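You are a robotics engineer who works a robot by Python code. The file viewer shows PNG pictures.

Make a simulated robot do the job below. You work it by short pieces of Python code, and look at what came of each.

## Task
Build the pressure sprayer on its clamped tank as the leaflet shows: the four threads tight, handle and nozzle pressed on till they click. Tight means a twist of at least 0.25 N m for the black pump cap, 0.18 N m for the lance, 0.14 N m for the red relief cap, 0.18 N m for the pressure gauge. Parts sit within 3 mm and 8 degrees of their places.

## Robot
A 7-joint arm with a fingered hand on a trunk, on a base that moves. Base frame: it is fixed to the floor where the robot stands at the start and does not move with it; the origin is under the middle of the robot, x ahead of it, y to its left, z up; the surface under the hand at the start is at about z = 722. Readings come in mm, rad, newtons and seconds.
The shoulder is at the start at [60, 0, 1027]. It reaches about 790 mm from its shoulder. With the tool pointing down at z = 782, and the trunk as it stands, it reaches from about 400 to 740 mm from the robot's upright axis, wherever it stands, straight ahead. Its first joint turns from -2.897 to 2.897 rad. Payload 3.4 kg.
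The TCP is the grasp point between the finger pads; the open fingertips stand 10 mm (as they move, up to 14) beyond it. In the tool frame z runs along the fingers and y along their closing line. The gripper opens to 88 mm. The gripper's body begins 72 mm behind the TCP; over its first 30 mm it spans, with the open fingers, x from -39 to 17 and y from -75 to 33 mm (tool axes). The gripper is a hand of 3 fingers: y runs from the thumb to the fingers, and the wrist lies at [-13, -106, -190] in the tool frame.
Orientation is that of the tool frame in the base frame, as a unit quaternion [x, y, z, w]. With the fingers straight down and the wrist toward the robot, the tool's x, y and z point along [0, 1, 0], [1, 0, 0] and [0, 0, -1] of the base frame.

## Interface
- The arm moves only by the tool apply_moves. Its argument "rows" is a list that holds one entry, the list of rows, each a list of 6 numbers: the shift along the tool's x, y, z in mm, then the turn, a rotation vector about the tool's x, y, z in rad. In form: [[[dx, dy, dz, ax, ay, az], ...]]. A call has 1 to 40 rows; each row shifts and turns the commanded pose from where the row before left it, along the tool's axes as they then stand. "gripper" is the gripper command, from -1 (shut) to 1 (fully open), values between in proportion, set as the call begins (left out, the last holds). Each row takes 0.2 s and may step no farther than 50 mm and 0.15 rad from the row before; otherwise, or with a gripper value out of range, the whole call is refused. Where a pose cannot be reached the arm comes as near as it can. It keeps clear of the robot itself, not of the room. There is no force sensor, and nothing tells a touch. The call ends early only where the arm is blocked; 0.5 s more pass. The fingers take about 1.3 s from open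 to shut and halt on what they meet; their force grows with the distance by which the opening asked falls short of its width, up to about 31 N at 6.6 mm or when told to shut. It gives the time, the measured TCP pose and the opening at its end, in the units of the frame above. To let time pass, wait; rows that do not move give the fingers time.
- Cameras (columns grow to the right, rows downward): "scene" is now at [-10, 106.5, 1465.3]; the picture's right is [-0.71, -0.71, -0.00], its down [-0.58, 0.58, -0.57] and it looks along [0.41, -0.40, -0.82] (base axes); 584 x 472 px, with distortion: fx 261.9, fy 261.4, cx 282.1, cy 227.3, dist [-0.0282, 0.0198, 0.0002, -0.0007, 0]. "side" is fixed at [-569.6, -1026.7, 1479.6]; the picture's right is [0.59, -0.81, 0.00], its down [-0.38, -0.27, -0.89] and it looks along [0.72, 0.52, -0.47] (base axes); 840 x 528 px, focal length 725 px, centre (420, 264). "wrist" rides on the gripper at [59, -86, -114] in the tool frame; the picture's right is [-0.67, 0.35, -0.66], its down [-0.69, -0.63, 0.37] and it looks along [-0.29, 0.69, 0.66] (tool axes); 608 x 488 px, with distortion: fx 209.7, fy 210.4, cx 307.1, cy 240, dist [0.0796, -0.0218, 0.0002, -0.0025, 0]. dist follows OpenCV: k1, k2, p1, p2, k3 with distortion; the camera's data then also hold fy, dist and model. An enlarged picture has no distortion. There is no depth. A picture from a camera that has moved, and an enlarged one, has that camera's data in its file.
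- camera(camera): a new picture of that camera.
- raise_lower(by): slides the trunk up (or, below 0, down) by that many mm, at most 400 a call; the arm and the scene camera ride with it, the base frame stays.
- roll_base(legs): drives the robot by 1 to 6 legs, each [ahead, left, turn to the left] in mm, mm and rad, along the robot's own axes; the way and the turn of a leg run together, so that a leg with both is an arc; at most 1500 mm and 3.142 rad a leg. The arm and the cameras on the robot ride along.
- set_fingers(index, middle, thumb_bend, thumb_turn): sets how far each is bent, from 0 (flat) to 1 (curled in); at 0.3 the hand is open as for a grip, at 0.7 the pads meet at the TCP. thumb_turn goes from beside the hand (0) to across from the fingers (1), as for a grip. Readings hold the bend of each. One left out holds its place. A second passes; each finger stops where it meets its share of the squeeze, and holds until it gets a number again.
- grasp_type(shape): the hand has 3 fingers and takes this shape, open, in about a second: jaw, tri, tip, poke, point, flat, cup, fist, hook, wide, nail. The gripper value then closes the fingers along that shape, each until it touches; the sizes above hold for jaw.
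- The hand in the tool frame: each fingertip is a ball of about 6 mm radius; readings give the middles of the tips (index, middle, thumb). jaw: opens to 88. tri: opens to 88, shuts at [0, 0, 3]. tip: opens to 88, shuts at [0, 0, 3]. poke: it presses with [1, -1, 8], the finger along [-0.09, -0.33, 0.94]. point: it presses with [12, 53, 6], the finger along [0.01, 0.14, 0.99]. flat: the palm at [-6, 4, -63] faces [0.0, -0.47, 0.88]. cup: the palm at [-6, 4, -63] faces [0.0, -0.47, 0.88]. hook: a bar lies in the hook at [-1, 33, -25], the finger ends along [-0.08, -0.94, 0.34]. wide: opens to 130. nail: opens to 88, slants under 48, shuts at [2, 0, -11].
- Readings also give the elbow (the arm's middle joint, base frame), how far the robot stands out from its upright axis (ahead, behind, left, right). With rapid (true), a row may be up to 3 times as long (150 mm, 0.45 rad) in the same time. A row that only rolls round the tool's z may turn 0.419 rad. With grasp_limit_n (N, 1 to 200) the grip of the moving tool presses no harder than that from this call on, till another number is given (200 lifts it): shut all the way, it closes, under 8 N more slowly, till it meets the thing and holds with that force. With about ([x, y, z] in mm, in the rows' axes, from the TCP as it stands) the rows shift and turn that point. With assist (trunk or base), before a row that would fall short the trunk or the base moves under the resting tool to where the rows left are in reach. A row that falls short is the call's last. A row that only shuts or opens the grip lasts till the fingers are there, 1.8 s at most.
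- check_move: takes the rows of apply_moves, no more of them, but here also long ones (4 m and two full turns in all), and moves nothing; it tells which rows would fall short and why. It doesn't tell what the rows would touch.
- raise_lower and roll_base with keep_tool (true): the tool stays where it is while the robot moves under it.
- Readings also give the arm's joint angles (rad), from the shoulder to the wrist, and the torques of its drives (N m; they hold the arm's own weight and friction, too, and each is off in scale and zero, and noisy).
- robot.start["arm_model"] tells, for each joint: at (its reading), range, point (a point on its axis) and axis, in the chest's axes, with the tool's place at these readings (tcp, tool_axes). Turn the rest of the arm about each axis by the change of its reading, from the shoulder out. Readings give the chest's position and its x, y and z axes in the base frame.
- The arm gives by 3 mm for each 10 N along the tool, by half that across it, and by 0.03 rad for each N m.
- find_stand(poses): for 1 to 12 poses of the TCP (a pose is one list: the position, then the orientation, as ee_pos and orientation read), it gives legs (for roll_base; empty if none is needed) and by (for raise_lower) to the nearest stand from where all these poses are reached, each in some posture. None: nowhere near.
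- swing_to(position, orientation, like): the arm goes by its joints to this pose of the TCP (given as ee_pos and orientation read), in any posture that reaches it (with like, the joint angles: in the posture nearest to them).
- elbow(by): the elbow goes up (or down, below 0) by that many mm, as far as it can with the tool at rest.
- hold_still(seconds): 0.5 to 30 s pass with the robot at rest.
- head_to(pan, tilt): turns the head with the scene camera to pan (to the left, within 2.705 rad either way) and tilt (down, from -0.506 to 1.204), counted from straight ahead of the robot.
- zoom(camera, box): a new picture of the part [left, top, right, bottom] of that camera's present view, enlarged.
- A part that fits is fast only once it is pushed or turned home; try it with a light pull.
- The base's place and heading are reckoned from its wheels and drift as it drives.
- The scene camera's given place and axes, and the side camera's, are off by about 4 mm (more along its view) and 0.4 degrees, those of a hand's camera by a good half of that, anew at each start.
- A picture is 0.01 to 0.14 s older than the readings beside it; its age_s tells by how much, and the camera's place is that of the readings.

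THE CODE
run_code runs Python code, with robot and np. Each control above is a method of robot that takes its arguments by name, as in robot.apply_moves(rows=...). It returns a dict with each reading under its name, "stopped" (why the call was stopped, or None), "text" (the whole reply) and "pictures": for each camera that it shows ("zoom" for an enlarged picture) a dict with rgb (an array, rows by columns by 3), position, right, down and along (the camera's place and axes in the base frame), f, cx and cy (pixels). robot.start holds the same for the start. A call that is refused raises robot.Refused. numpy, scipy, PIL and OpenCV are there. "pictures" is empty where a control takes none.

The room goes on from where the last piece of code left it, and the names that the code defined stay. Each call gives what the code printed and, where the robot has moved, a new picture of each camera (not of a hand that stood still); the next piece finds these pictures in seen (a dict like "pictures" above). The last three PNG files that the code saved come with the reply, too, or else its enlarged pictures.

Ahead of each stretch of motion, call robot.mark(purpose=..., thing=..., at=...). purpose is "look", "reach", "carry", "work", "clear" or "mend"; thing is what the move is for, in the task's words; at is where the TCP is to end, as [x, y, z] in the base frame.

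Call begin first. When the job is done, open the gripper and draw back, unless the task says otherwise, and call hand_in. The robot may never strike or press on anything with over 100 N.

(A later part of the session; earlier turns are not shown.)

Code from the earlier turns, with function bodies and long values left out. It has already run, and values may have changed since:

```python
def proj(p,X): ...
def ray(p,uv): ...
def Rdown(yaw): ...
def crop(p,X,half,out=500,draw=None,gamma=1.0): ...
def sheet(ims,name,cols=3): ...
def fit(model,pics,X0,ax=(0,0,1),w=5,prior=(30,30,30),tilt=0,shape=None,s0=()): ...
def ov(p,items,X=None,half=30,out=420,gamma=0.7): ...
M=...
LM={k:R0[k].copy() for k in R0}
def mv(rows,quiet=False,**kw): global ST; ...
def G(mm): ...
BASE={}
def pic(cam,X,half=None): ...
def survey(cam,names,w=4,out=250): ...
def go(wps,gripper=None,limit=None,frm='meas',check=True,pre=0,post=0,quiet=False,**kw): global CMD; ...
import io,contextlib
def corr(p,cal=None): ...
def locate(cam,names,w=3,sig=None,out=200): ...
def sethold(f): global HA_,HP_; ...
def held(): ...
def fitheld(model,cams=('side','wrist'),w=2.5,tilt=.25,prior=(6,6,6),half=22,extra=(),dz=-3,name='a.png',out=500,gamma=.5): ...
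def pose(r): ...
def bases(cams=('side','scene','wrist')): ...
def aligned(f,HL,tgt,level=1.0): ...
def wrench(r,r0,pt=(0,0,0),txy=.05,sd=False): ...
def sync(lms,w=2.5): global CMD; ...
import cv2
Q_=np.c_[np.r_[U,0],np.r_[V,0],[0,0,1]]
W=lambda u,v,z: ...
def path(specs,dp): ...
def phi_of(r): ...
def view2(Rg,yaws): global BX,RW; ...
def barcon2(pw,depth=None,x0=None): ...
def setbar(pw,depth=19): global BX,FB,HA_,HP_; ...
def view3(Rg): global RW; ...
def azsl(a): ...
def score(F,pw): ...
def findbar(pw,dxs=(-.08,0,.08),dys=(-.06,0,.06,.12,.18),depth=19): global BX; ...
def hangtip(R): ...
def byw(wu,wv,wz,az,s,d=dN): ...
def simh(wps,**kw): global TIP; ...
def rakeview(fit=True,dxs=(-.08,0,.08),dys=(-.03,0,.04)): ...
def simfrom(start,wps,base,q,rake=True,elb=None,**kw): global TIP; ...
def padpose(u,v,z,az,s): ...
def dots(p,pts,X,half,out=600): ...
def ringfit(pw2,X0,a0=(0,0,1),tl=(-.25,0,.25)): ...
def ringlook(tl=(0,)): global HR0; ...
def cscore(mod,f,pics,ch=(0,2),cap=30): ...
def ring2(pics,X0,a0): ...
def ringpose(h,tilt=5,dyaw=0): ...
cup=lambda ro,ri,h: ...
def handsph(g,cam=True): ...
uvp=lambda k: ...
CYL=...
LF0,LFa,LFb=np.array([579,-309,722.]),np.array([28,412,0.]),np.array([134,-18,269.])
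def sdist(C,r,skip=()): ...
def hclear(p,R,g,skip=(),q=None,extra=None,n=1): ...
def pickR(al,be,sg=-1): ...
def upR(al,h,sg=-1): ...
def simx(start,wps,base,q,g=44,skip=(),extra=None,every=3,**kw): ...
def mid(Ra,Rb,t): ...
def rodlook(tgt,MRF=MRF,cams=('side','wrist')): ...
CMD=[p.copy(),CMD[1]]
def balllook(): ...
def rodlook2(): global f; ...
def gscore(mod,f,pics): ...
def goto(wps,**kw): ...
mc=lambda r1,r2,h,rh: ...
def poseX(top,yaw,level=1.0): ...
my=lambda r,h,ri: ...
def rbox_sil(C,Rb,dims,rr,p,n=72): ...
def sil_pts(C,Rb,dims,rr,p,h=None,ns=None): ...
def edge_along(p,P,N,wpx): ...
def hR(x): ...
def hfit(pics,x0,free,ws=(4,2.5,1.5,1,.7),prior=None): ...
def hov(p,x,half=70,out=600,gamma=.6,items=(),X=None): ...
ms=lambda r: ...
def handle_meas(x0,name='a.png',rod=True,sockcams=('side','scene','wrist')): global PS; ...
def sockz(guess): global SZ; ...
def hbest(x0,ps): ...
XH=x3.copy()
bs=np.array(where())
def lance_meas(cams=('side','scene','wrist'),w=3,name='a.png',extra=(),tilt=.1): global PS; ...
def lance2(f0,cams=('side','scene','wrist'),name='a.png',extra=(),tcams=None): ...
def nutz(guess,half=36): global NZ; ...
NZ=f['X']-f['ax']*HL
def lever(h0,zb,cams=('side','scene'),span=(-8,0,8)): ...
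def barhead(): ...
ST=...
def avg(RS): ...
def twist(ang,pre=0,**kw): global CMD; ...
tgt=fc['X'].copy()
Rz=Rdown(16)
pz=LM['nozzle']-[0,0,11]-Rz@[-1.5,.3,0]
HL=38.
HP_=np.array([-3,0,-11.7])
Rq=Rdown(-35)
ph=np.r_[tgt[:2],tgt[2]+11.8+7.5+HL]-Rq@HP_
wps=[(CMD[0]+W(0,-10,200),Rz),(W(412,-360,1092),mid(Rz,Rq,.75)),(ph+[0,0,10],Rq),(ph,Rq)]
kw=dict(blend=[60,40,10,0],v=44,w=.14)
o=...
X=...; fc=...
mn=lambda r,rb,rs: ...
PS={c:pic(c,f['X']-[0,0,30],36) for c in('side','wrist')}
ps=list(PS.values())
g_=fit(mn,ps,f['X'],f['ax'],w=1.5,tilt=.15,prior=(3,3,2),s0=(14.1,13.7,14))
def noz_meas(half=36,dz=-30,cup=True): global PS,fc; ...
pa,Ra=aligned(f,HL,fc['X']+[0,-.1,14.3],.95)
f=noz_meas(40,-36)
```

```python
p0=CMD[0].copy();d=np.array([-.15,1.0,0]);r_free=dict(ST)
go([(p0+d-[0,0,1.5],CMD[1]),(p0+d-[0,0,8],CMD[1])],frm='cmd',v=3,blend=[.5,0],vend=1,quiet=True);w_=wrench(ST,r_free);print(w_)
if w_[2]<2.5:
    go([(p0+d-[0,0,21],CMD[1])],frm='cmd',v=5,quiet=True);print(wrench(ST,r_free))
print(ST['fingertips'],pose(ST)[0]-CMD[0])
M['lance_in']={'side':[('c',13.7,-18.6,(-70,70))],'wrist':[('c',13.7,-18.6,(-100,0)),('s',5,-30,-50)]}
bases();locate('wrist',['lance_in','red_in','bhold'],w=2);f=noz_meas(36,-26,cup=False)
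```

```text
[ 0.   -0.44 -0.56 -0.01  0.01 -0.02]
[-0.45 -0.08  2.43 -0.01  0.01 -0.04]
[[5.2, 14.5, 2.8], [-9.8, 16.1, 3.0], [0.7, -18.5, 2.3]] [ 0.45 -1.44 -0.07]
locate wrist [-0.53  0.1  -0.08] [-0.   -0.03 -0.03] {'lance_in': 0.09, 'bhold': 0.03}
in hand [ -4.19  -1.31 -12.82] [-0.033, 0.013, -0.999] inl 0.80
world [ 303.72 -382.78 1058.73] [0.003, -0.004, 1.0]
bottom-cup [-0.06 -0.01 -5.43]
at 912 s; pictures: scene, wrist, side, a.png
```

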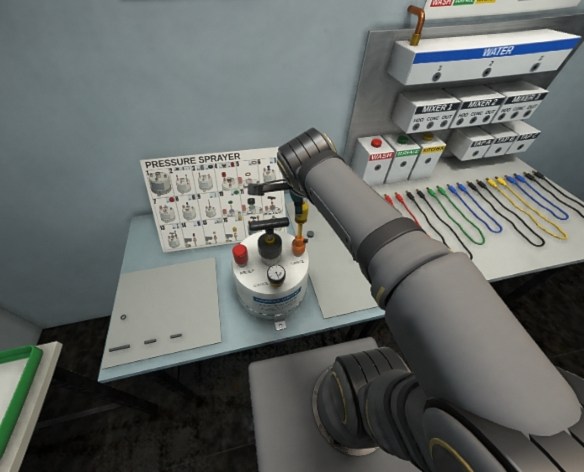

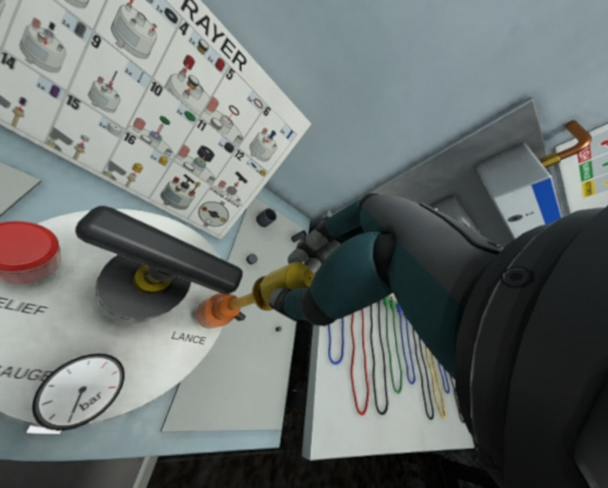

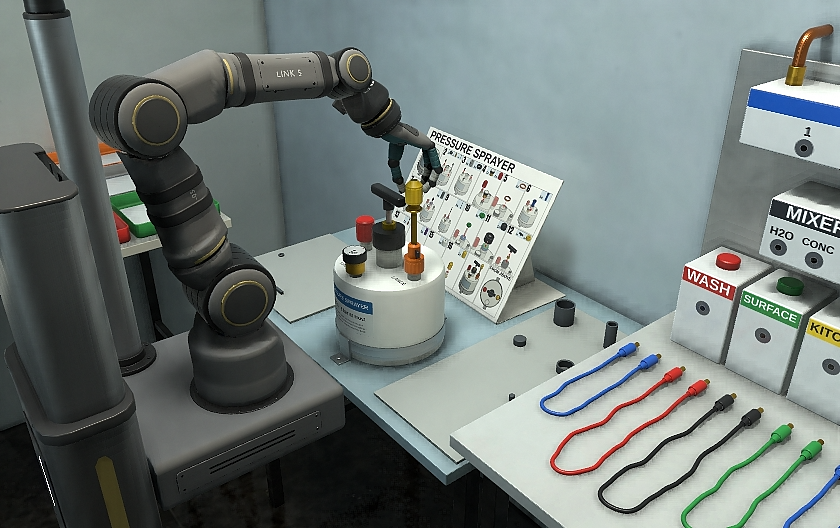

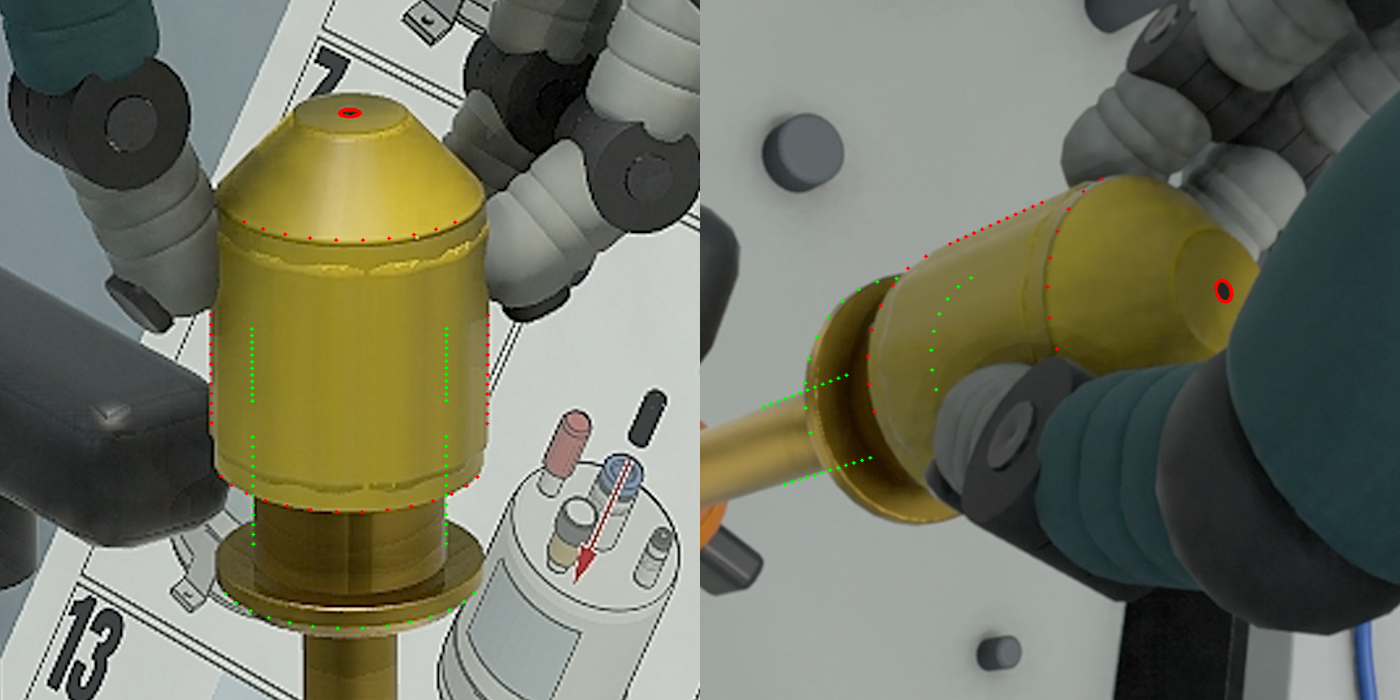

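```python
NT=f['X'].copy();z_c0=CMD[0][2];ims=[]
def nozz(guess):
    global NT
    bases(('side',));p_=pic('side',guess-[0,0,22],32);g=fit(M['noz2']['side'],[p_],guess,w=3,prior=(.3,.3,5));NT=g['X'];return ov(p_,g,g['X']+[0,0,-24],36,300,.7),g['inl']
robot.mark(purpose='work',thing='yellow nozzle',at=(CMD[0]-[0,0,14]).tolist())
Fp=2.4
for k,st in enumerate((5,4,4,4,4)):
    go([(CMD[0]+[0,0,-st],CMD[1])],frm='cmd',v=5,quiet=True,gripper=G(15.5) if k==0 else None);w_=wrench(ST,r_free)
    im,inl=nozz(NT-[0,0,max(0,st-max(0,w_[2]-Fp)*.5)]);Fp=w_[2];ims.append(im)
    print('cmd %.1f'%(z_c0-CMD[0][2]),'tcp %.1f'%pose(ST)[0][2],'bottom-rim %.2f'%(NT[2]-HL-fc['X'][2]),'inl %.2f'%inl,w_,ST['fingertips'],ST['time'])
    if w_[2]>22 or pose(ST)[0][2]<1031.5 or abs(w_[0])+abs(w_[1])>18:break
sheet(ims,'a.png',cols=5)
```

```text
cmd 5.0 tcp 1042.9 bottom-rim -9.92 inl 0.74 [ 0.85  0.33  2.21 -0.01  0.   -0.05] [[5.0, 12.9, 3.8], [-9.9, 15.5, 3.0], [0.7, -16.9, 2.1]] 913.6
cmd 9.0 tcp 1039.6 bottom-rim -11.66 inl 0.82 [ 1.24  1.66  6.43 -0.01  0.   -0.03] [[5.0, 12.9, 3.8], [-9.9, 15.5, 3.0], [1.6, -16.4, 1.7]] 914.8
cmd 13.0 tcp 1037.4 bottom-rim -12.61 inl 0.87 [ 1.48  1.45  9.66 -0.01 -0.   -0.01] [[5.2, 12.8, 2.3], [-9.9, 15.5, 3.0], [1.6, -16.4, 1.7]] 916.1
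cmd 17.0 tcp 1033.4 bottom-rim -16.55 inl 0.74 [ 0.76  1.74  9.68 -0.02 -0.   -0.05] [[5.0, 13.0, 3.6], [-9.9, 14.6, 3.7], [0.1, -16.9, 1.7]] 917.3
cmd 21.0 tcp 1031.0 bottom-rim -16.48 inl 0.86 [ 1.25  2.89 15.85 -0.02 -0.01 -0.03] [[4.8, 11.8, 2.6], [-9.9, 14.6, 3.7], [0.0, -17.2, 1.4]] 918.6
at 919 s; pictures: scene, wrist, side, a.png
```

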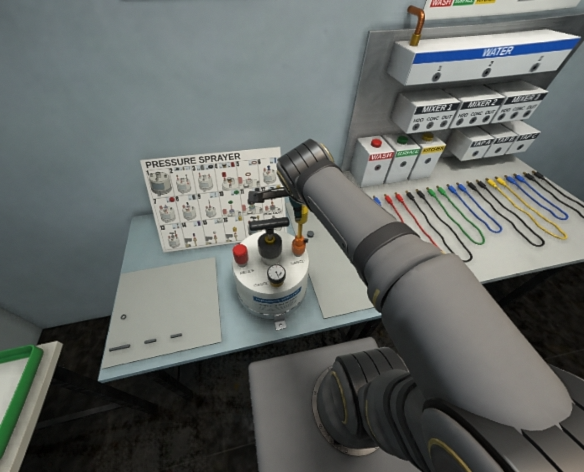

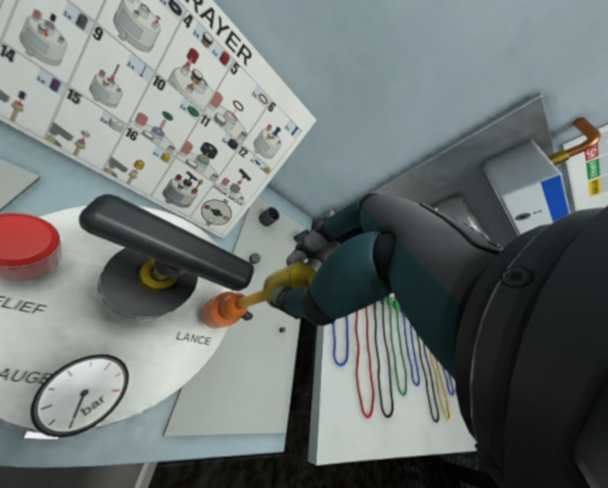

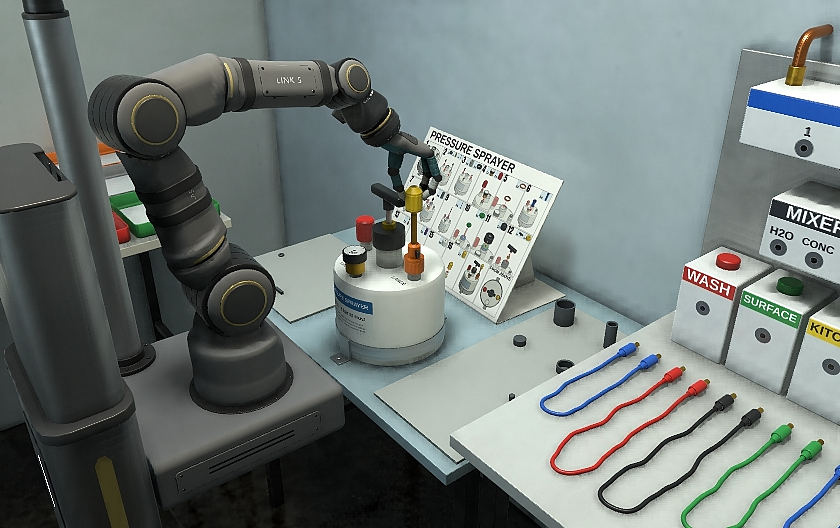

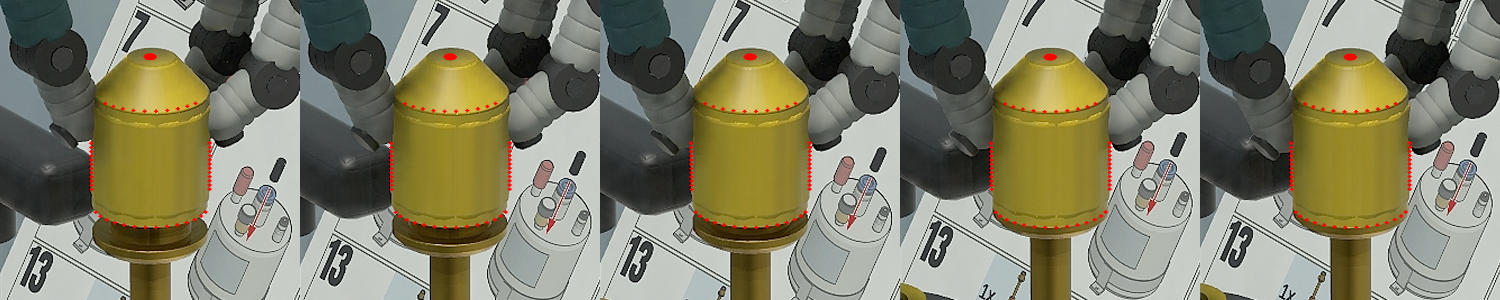

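```python
robot.mark(purpose='work',thing='yellow nozzle',at=(CMD[0]+[0,0,10]).tolist());ims=[]
for st in(9.5,2):
    go([(CMD[0]+[0,0,st],CMD[1])],frm='cmd',v=5,quiet=True);w_=wrench(ST,r_free)
    im,inl=nozz(NT);ims.append(im)
    print('tcp %.1f'%pose(ST)[0][2],'bottom-rim %.2f'%(NT[2]-HL-fc['X'][2]),'inl %.2f'%inl,w_,ST['fingertips'],ST['time'])
    if w_[2]<-3.5:break
robot.mark(purpose='clear',thing='yellow nozzle',at=CMD[0].tolist())
mv([[0.]*6],quiet=True,gripper=G(38));print(wrench(ST,r_free))
im,inl=nozz(NT);ims.append(im);print('bottom-rim %.2f'%(NT[2]-HL-fc['X'][2]))
sheet(ims+[barhead()],'a.png',cols=5)
print(LF0,LFa,LFb)
```

```text
tcp 1034.5 bottom-rim -16.46 inl 0.95 [ 1.22  1.77 -0.49 -0.   -0.01  0.  ] [[5.3, 13.1, 2.0], [-8.9, 15.6, 4.2], [0.0, -17.2, 1.4]] 920.0
tcp 1035.5 bottom-rim -16.43 inl 0.95 [ 1.86  3.15 -2.83 -0.02  0.01 -0.07] [[5.0, 13.1, 2.8], [-8.9, 15.6, 4.2], [0.0, -17.2, 1.4]] 921.1
[ 0.1  -0.47 -0.55 -0.01  0.   -0.04]
bottom-rim -16.29
bar heading -107.6 inl 0.50
[ 579. -309.  722.] [ 28. 412.   0.] [134. -18. 269.]
at 922 s; pictures: scene, wrist, side, a.png
```

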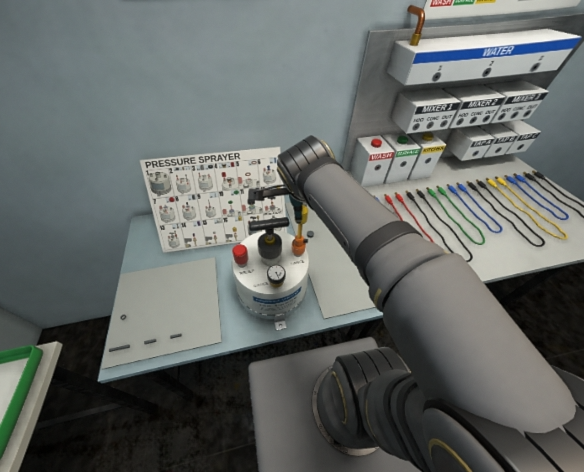

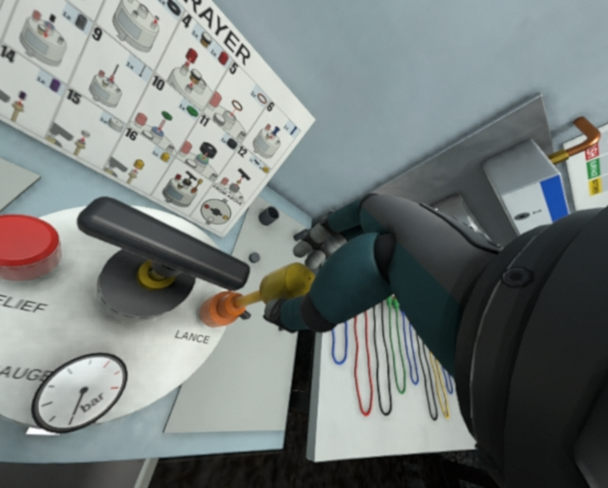

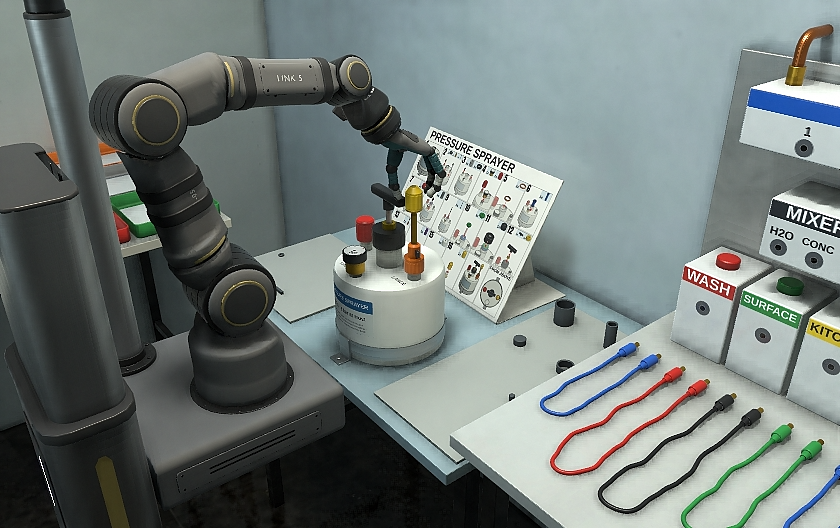

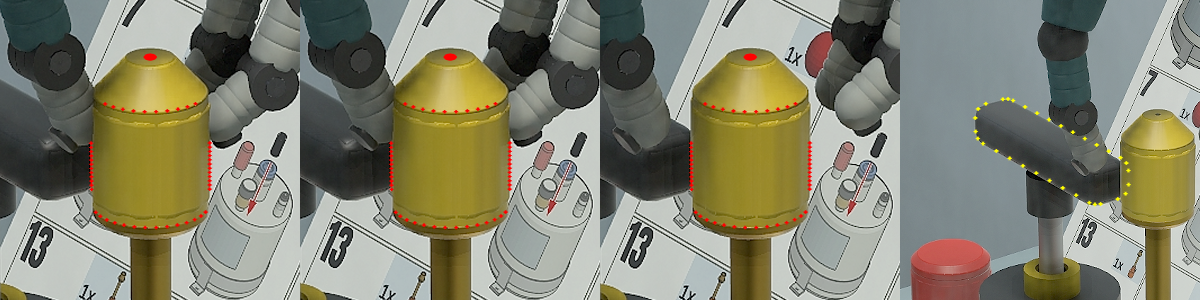

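```python
bases();locate('wrist',['red_in','bhold','gauge_in'],w=2)
ea=-LFa/np.linalg.norm(LFa);eb=LFb-ea*(LFb@ea);eb/=np.linalg.norm(eb);nL=np.cross(ea,eb);print(np.linalg.norm(LFa),np.linalg.norm(LFb),ea@LFb/np.linalg.norm(LFb))
def leafpt(cam,uv):
    o,d=ray(corr(BASE[cam]),uv);o=Q_.T@o;d=Q_.T@d;return o+d*((LF0-o)@nL)/(d@nL)
def rect(cam,C,half=45,out=900):
    p_=pic(cam,Q_@C,half*1.15);s=np.linspace(-half,half,out);A,B=np.meshgrid(s,-s);P=(C+A[...,None]*ea+B[...,None]*eb).reshape(-1,3)@Q_.T
    uv=proj(p_,P).reshape(out,out,2).astype(np.float32);return (255*(cv2.remap(p_['rgb'],uv[...,0],uv[...,1],cv2.INTER_CUBIC)/255.)**.7).astype(np.uint8)
C1=leafpt('wrist',(181,188));C2=leafpt('wrist',(125,178));C3=leafpt('wrist',(70,155));print(C1,C2,C3)
RI=[rect('wrist',C1),rect('wrist',C2)];sheet(RI,'a.png');sheet([rect('side',C1),rect('scene',C3)],'b.png')
```

```text
locate wrist [ 0.11  0.11 -0.07] [-0.03 -0.    0.03] {'bhold': 0.02, 'gauge_in': 0.04}
412.95036021294374 301.0664378505183 0.02947102708657658
[ 609.15 -203.08  767.66] [ 596.83 -130.64  733.35] [596.33 -63.82 723.32]
at 922 s; pictures: a.png, b.png
```

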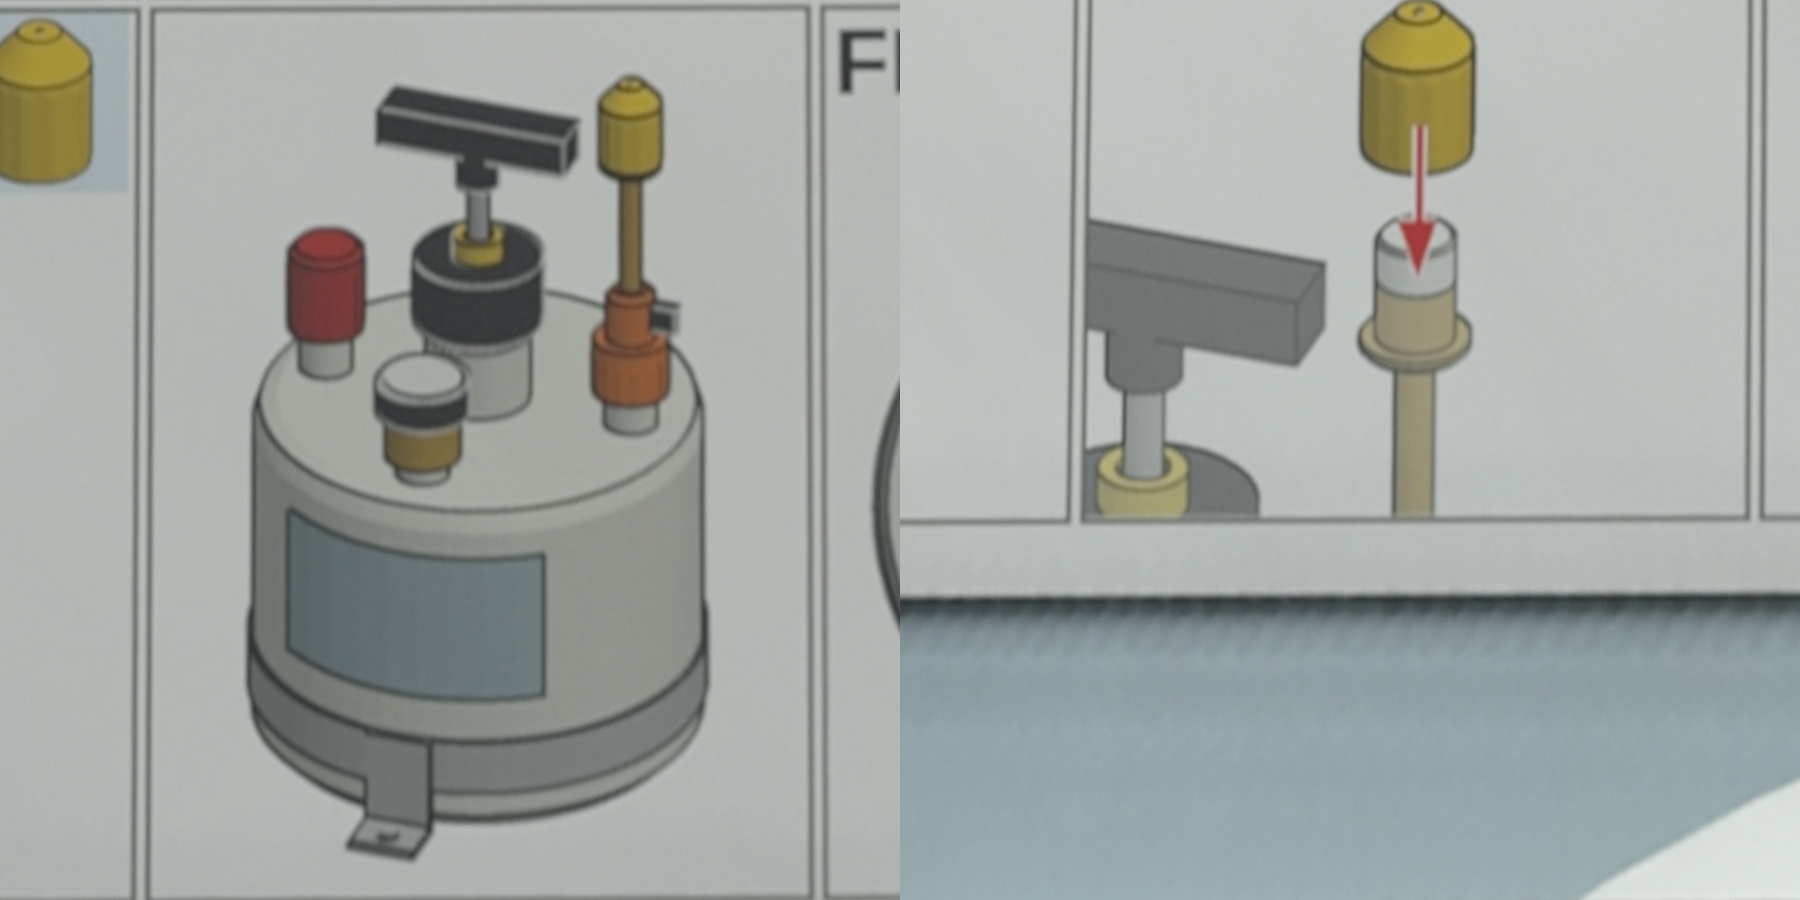

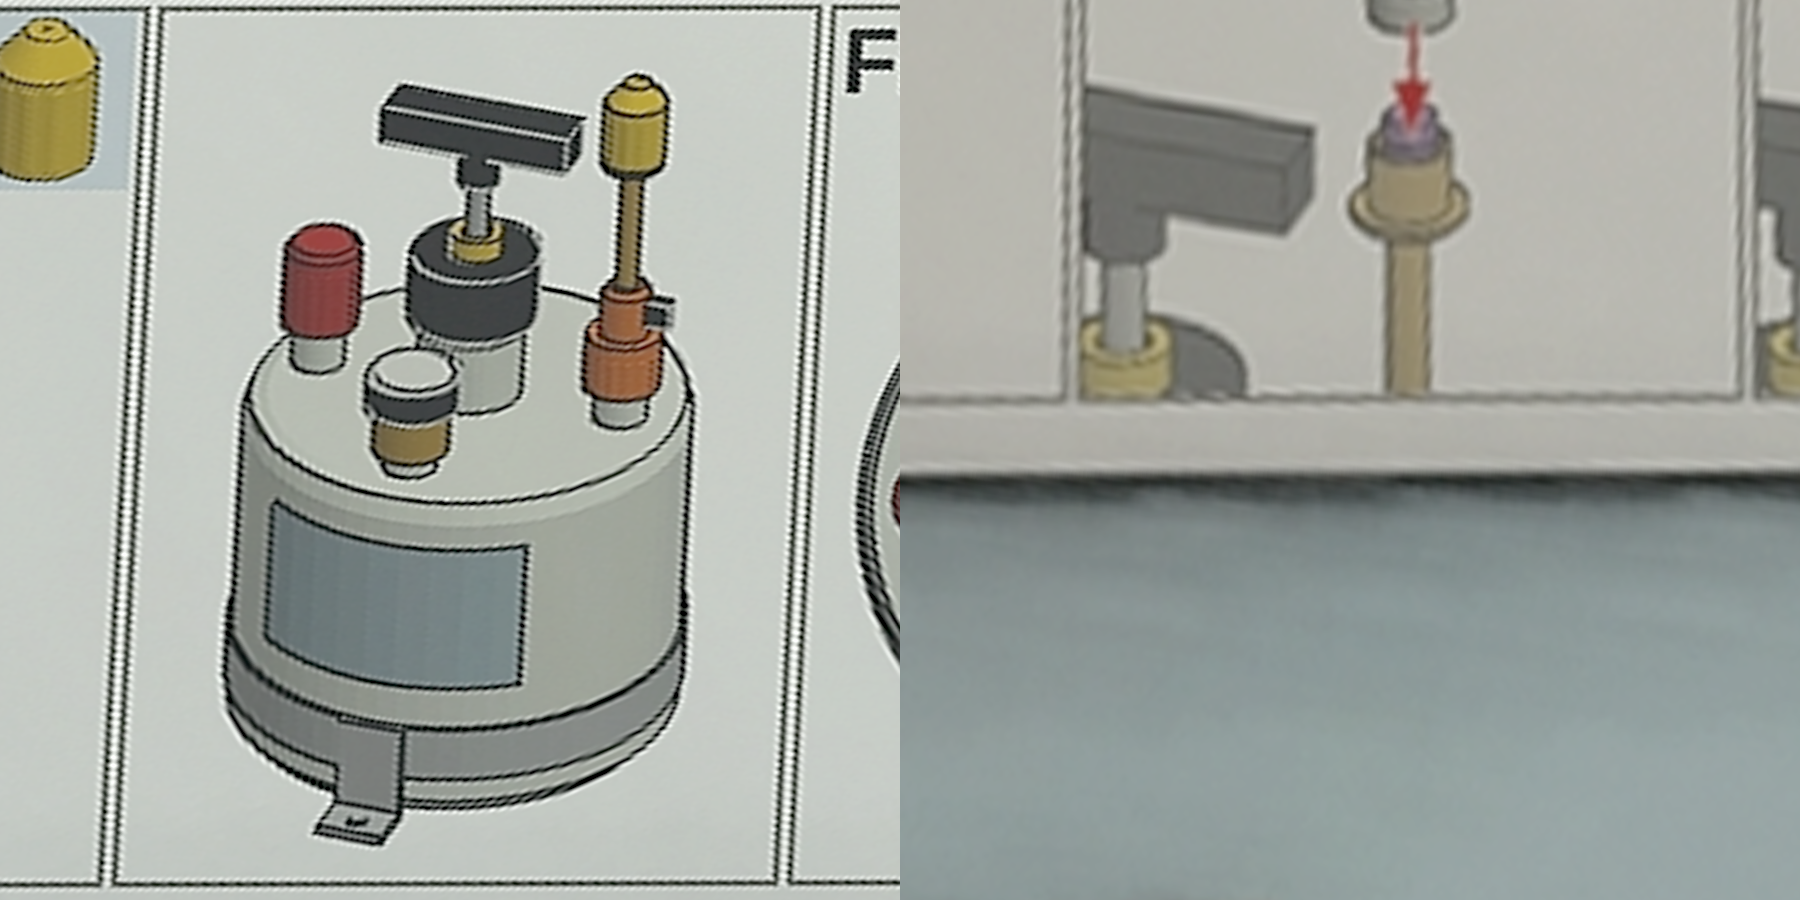

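```python
CYL['lance']=(392,-292,15,1048);p0=CMD[0].copy();Re=Rdown(-20);pe=W(345,-420,1120)
wps=[(p0+[0,0,60],CMD[1]),(pe,Re)];kw=dict(blend=[25,0],v=40,w=.12)
o=simx(CMD,wps,bs,np.array(ST['joint angles']),g=70,every=1,**kw)
robot.mark(purpose='clear',thing='pressure sprayer',at=pe.tolist())
go(wps,frm='cmd',gripper=1.0,limit=200,**kw)
bases();locate('scene',['red_in','gauge_in','cap_in'])
ps=[pic(c,XH[:3],58) for c in('side','scene')]
y,i_=hfit(ps,XH,[0,1,2,3],ws=(3,1.5,.7),prior=[2,2,2,.15,.08,.08,1,1,1,1]);print('handle: off neck',y[:2]-LM['neck'][:2],'z',y[2],'heading',np.degrees(y[3]),i_)
g2=fit([('c',11.2,-10.2,(-80,80)),('s',11.2,-2,-9),('c',11,0,(-80,80))],[pic(c,LM['cap_in'],25) for c in('side','scene')],LM['cap_in']+[0,0,10.2],w=2,prior=(2,2,2));print('ring',g2['X']-LM['cap_in'],g2['inl'])
im,inl=nozz(NT);print('nozzle bottom-rim %.2f'%(NT[2]-HL-fc['X'][2]));nutz(NZ);h_,_=lever(-123,NZ[2]-.3)
with contextlib.redirect_stdout(io.StringIO()) as s_:survey('side',['red_in','gauge_in','cap_in'],w=2)
print(s_.getvalue())
Xs=np.r_[LM['neck'][:2],960];sheet([crop(pic(c,Xs,125),Xs,125,800,gamma=.75) for c in('side','scene')],'a.png')
```

```text
rows 7 min clear (19, 'tip', 'lance') max err 0.0 q end [-0.13 -0.54 -0.41  1.91 -0.07  1.1  -0.22] limit margin [2.73 0.92 2.16 0.47 2.57 0.91 2.4 ] min|q6| 0.91
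   [(19, 'tip', 'lance'), (30, 'tip', 'lance'), (51, 'tip', 'lance'), (68, 'tip', 'lance'), (94, 'tip', 'lance'), (114, 'tip', 'lance'), (125, 'tip', 'lance'), (125, 'tip', 'lance')]
t 924.3 pos [ 224.59 -494.81 1119.6 ] yaw -19.6 z-axis [-0.002, 0.003, -1.0] gap 81.2 stopped None 
  tips [[5.5, 47.0, 3.6], [-10.2, 50.2, 2.9], [0.7, -50.2, 0.8]] q [-0.143, -0.534, -0.417, 1.904, -0.07, 1.103, -0.23] 
  tq [0.14, -0.4, 1.12, -5.12, 0.1, -0.36, 0.02] chest z 987.6
  rows 7 meas-goal [-0.84 -0.24 -0.4 ] [0.19 0.13 0.4 ] meas-cmd [-0.84 -0.24 -0.4 ] [0.19 0.13 0.4 ]
locate scene [-0.13  0.1   0.29] [ 0.01 -0.01 -0.02] {'red_in': 0.06, 'gauge_in': 0.08, 'cap_in': 0.04}
handle: off neck [-0.11 -0.91] z 1009.9348945495734 heading -108.7518515728635 0.8395061728395061
ring [ 0.18 -0.74 10.05] 0.6785714285714286
nozzle bottom-rim -16.27
nut bottom-port [  -0.4    -0.42 -129.61] inl 0.81
lever heading -123.0 span [-124. -122.] score 0.18
red_in side [-0.27 -0.26  0.27] inl 0.83
gauge_in side [-0.02 -0.03  0.05] inl 0.91
cap_in side [0.01 0.02 0.14] inl 0.88
at 930 s; pictures: scene, wrist, side, a.png
```

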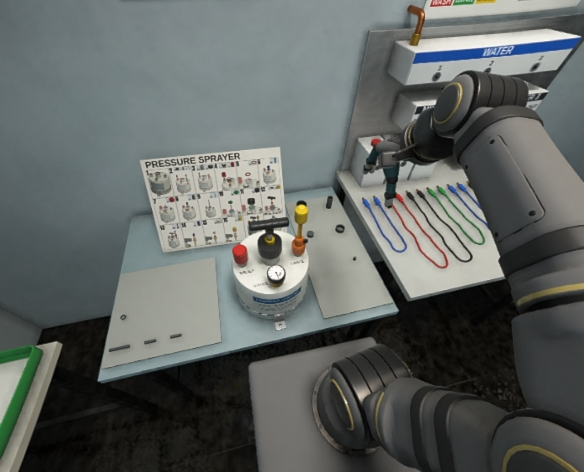

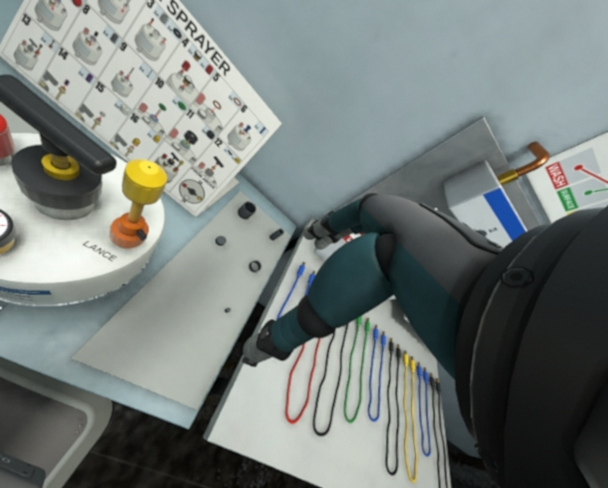

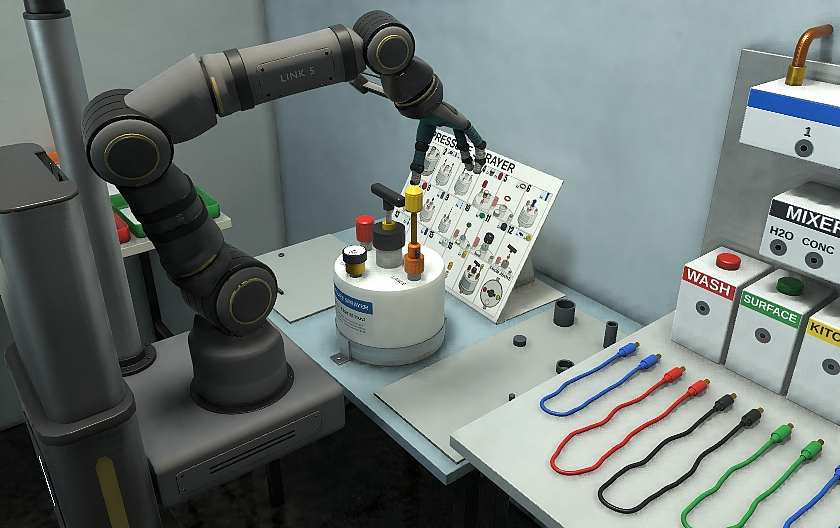

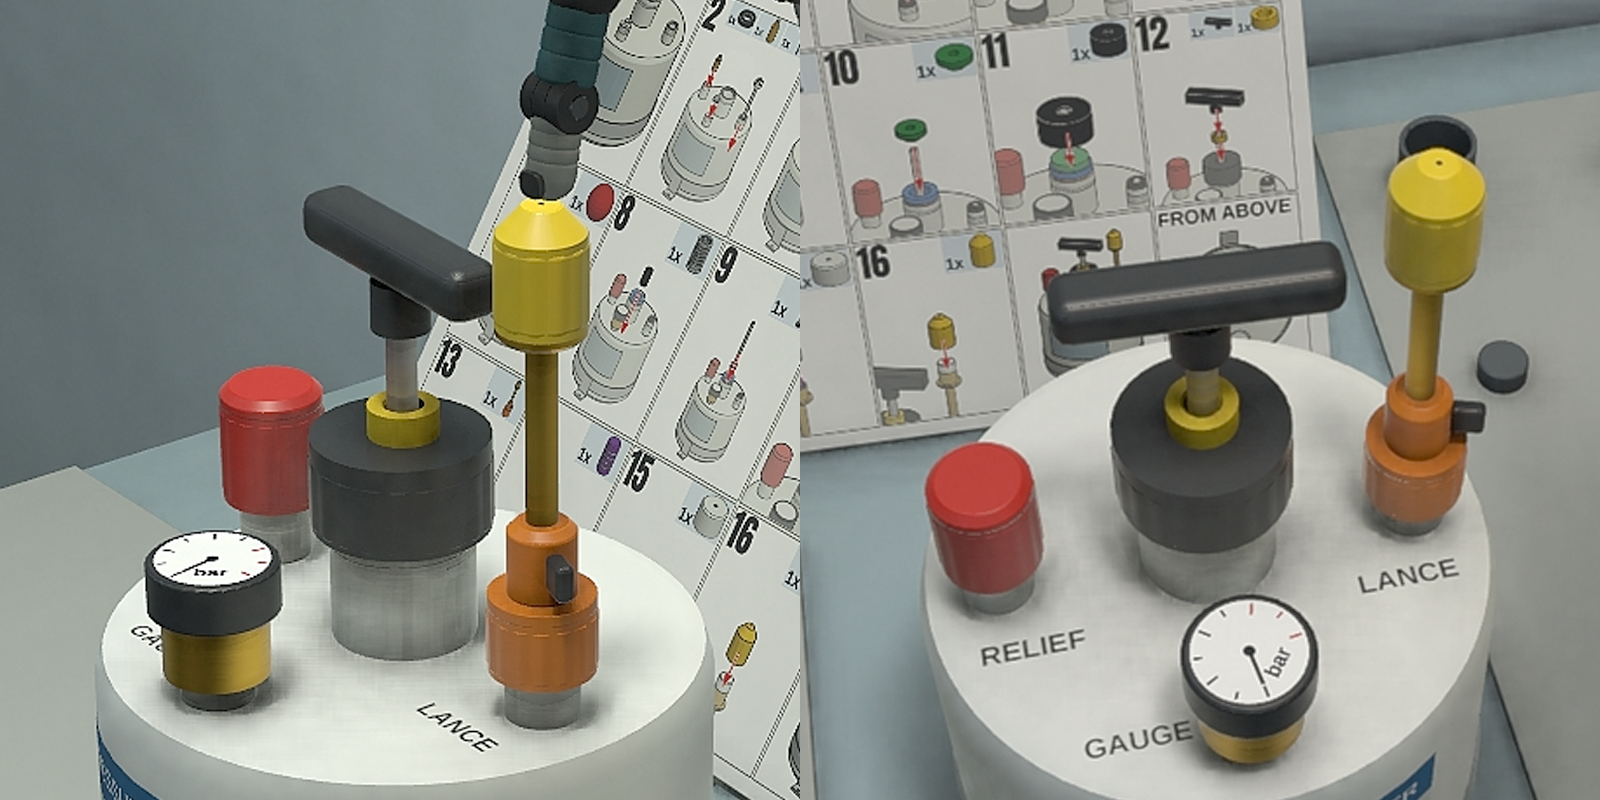

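```python
for k in range(2):
    ST=robot.hold_still(seconds=2.);bases(('side','scene'));locate('scene',['red_in','gauge_in','cap_in'])
    ps=[pic(c,XH[:3],58) for c in('side','scene')]
    y,i_=hfit(ps,y,[0,1,2,3],ws=(2,1.2,.7),prior=[2,2,2,.15,.08,.08,1,1,1,1]);print(ST['time'],'handle: off neck',y[:2]-LM['neck'][:2],'z %.2f'%y[2],'heading %.1f'%np.degrees(y[3]),'inl %.2f'%i_,'gap',ST['finger_gap'])
```

```text
locate scene [-0.12  0.1   0.25] [ 0.01 -0.01 -0.02] {'red_in': 0.05, 'gauge_in': 0.08, 'cap_in': 0.04}
934.3 handle: off neck [-0.1  -0.95] z 1009.93 heading -108.7 inl 0.84 gap 81.2
locate scene [-0.13  0.11  0.24] [ 0.01 -0.01 -0.03] {'red_in': 0.05, 'gauge_in': 0.09, 'cap_in': 0.04}
938.4 handle: off neck [-0.11 -0.96] z 1009.95 heading -108.8 inl 0.86 gap 81.2
at 940 s; pictures: scene, wrist, side, 3340_zoom.png, 3341_zoom.png, 3342_zoom.png
```

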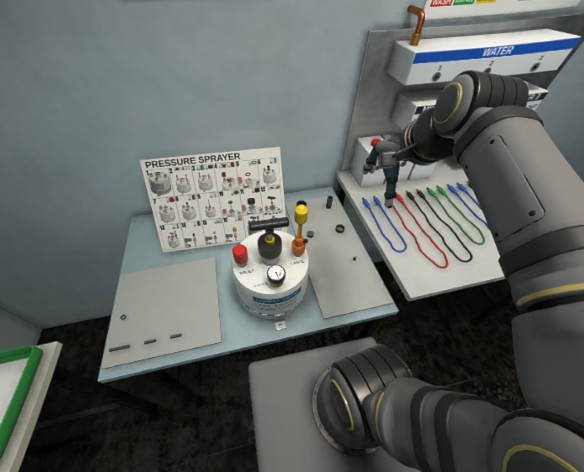

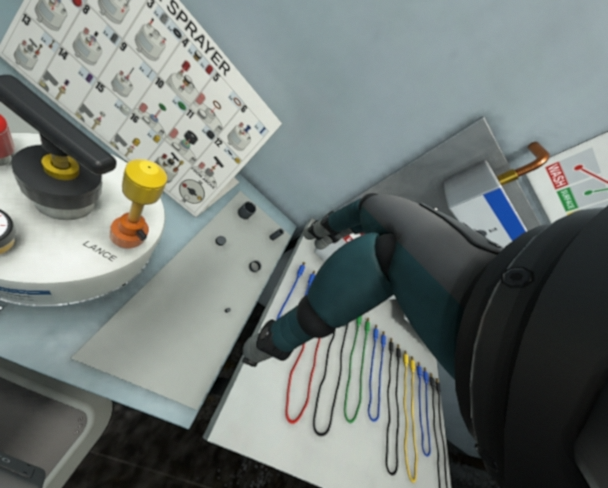

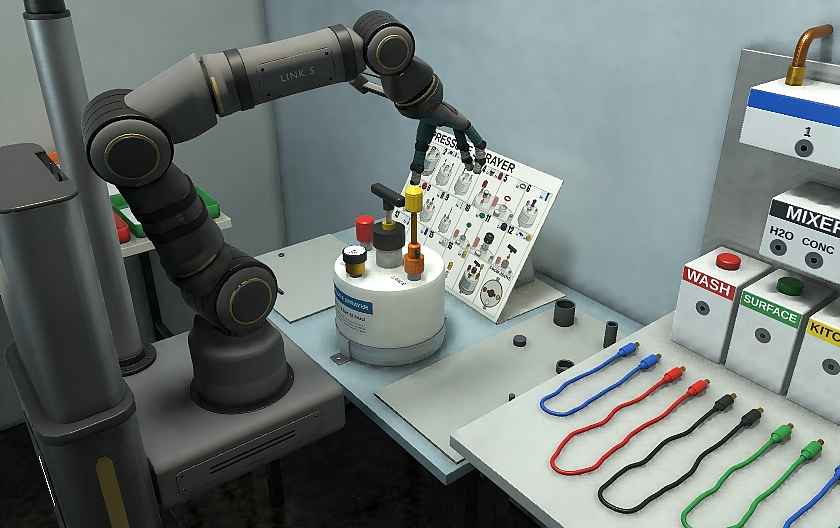

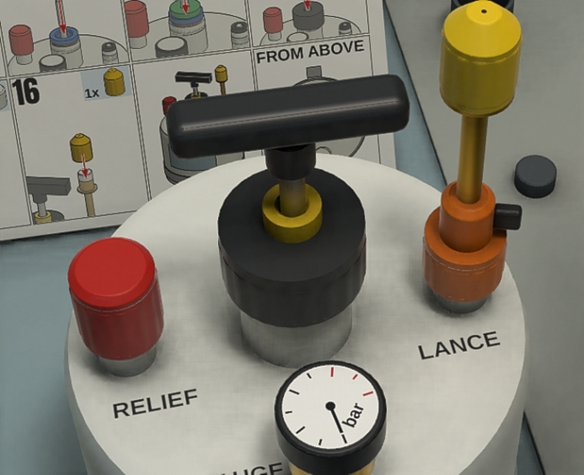

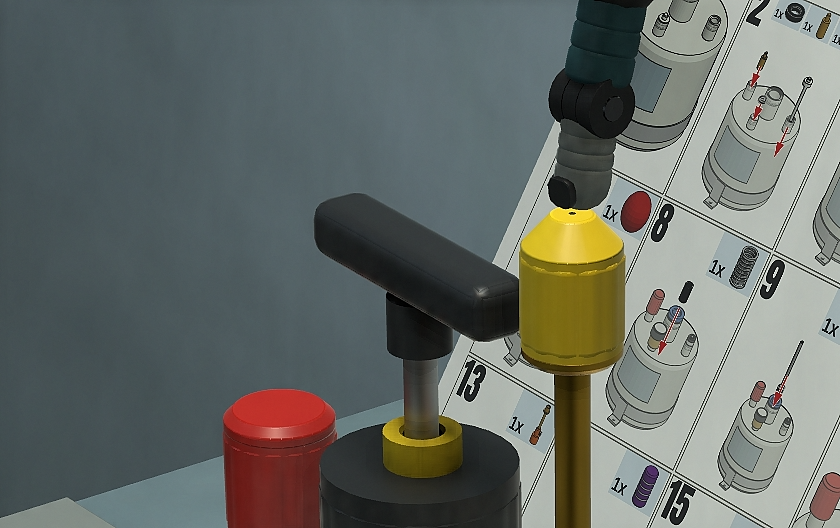

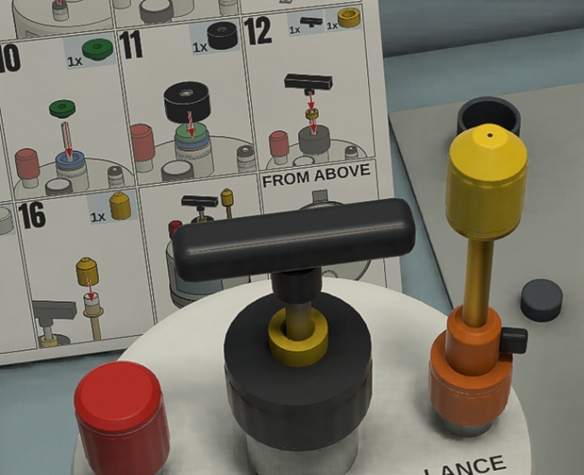

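Request:
hand_in()

```text
Handed in.
```

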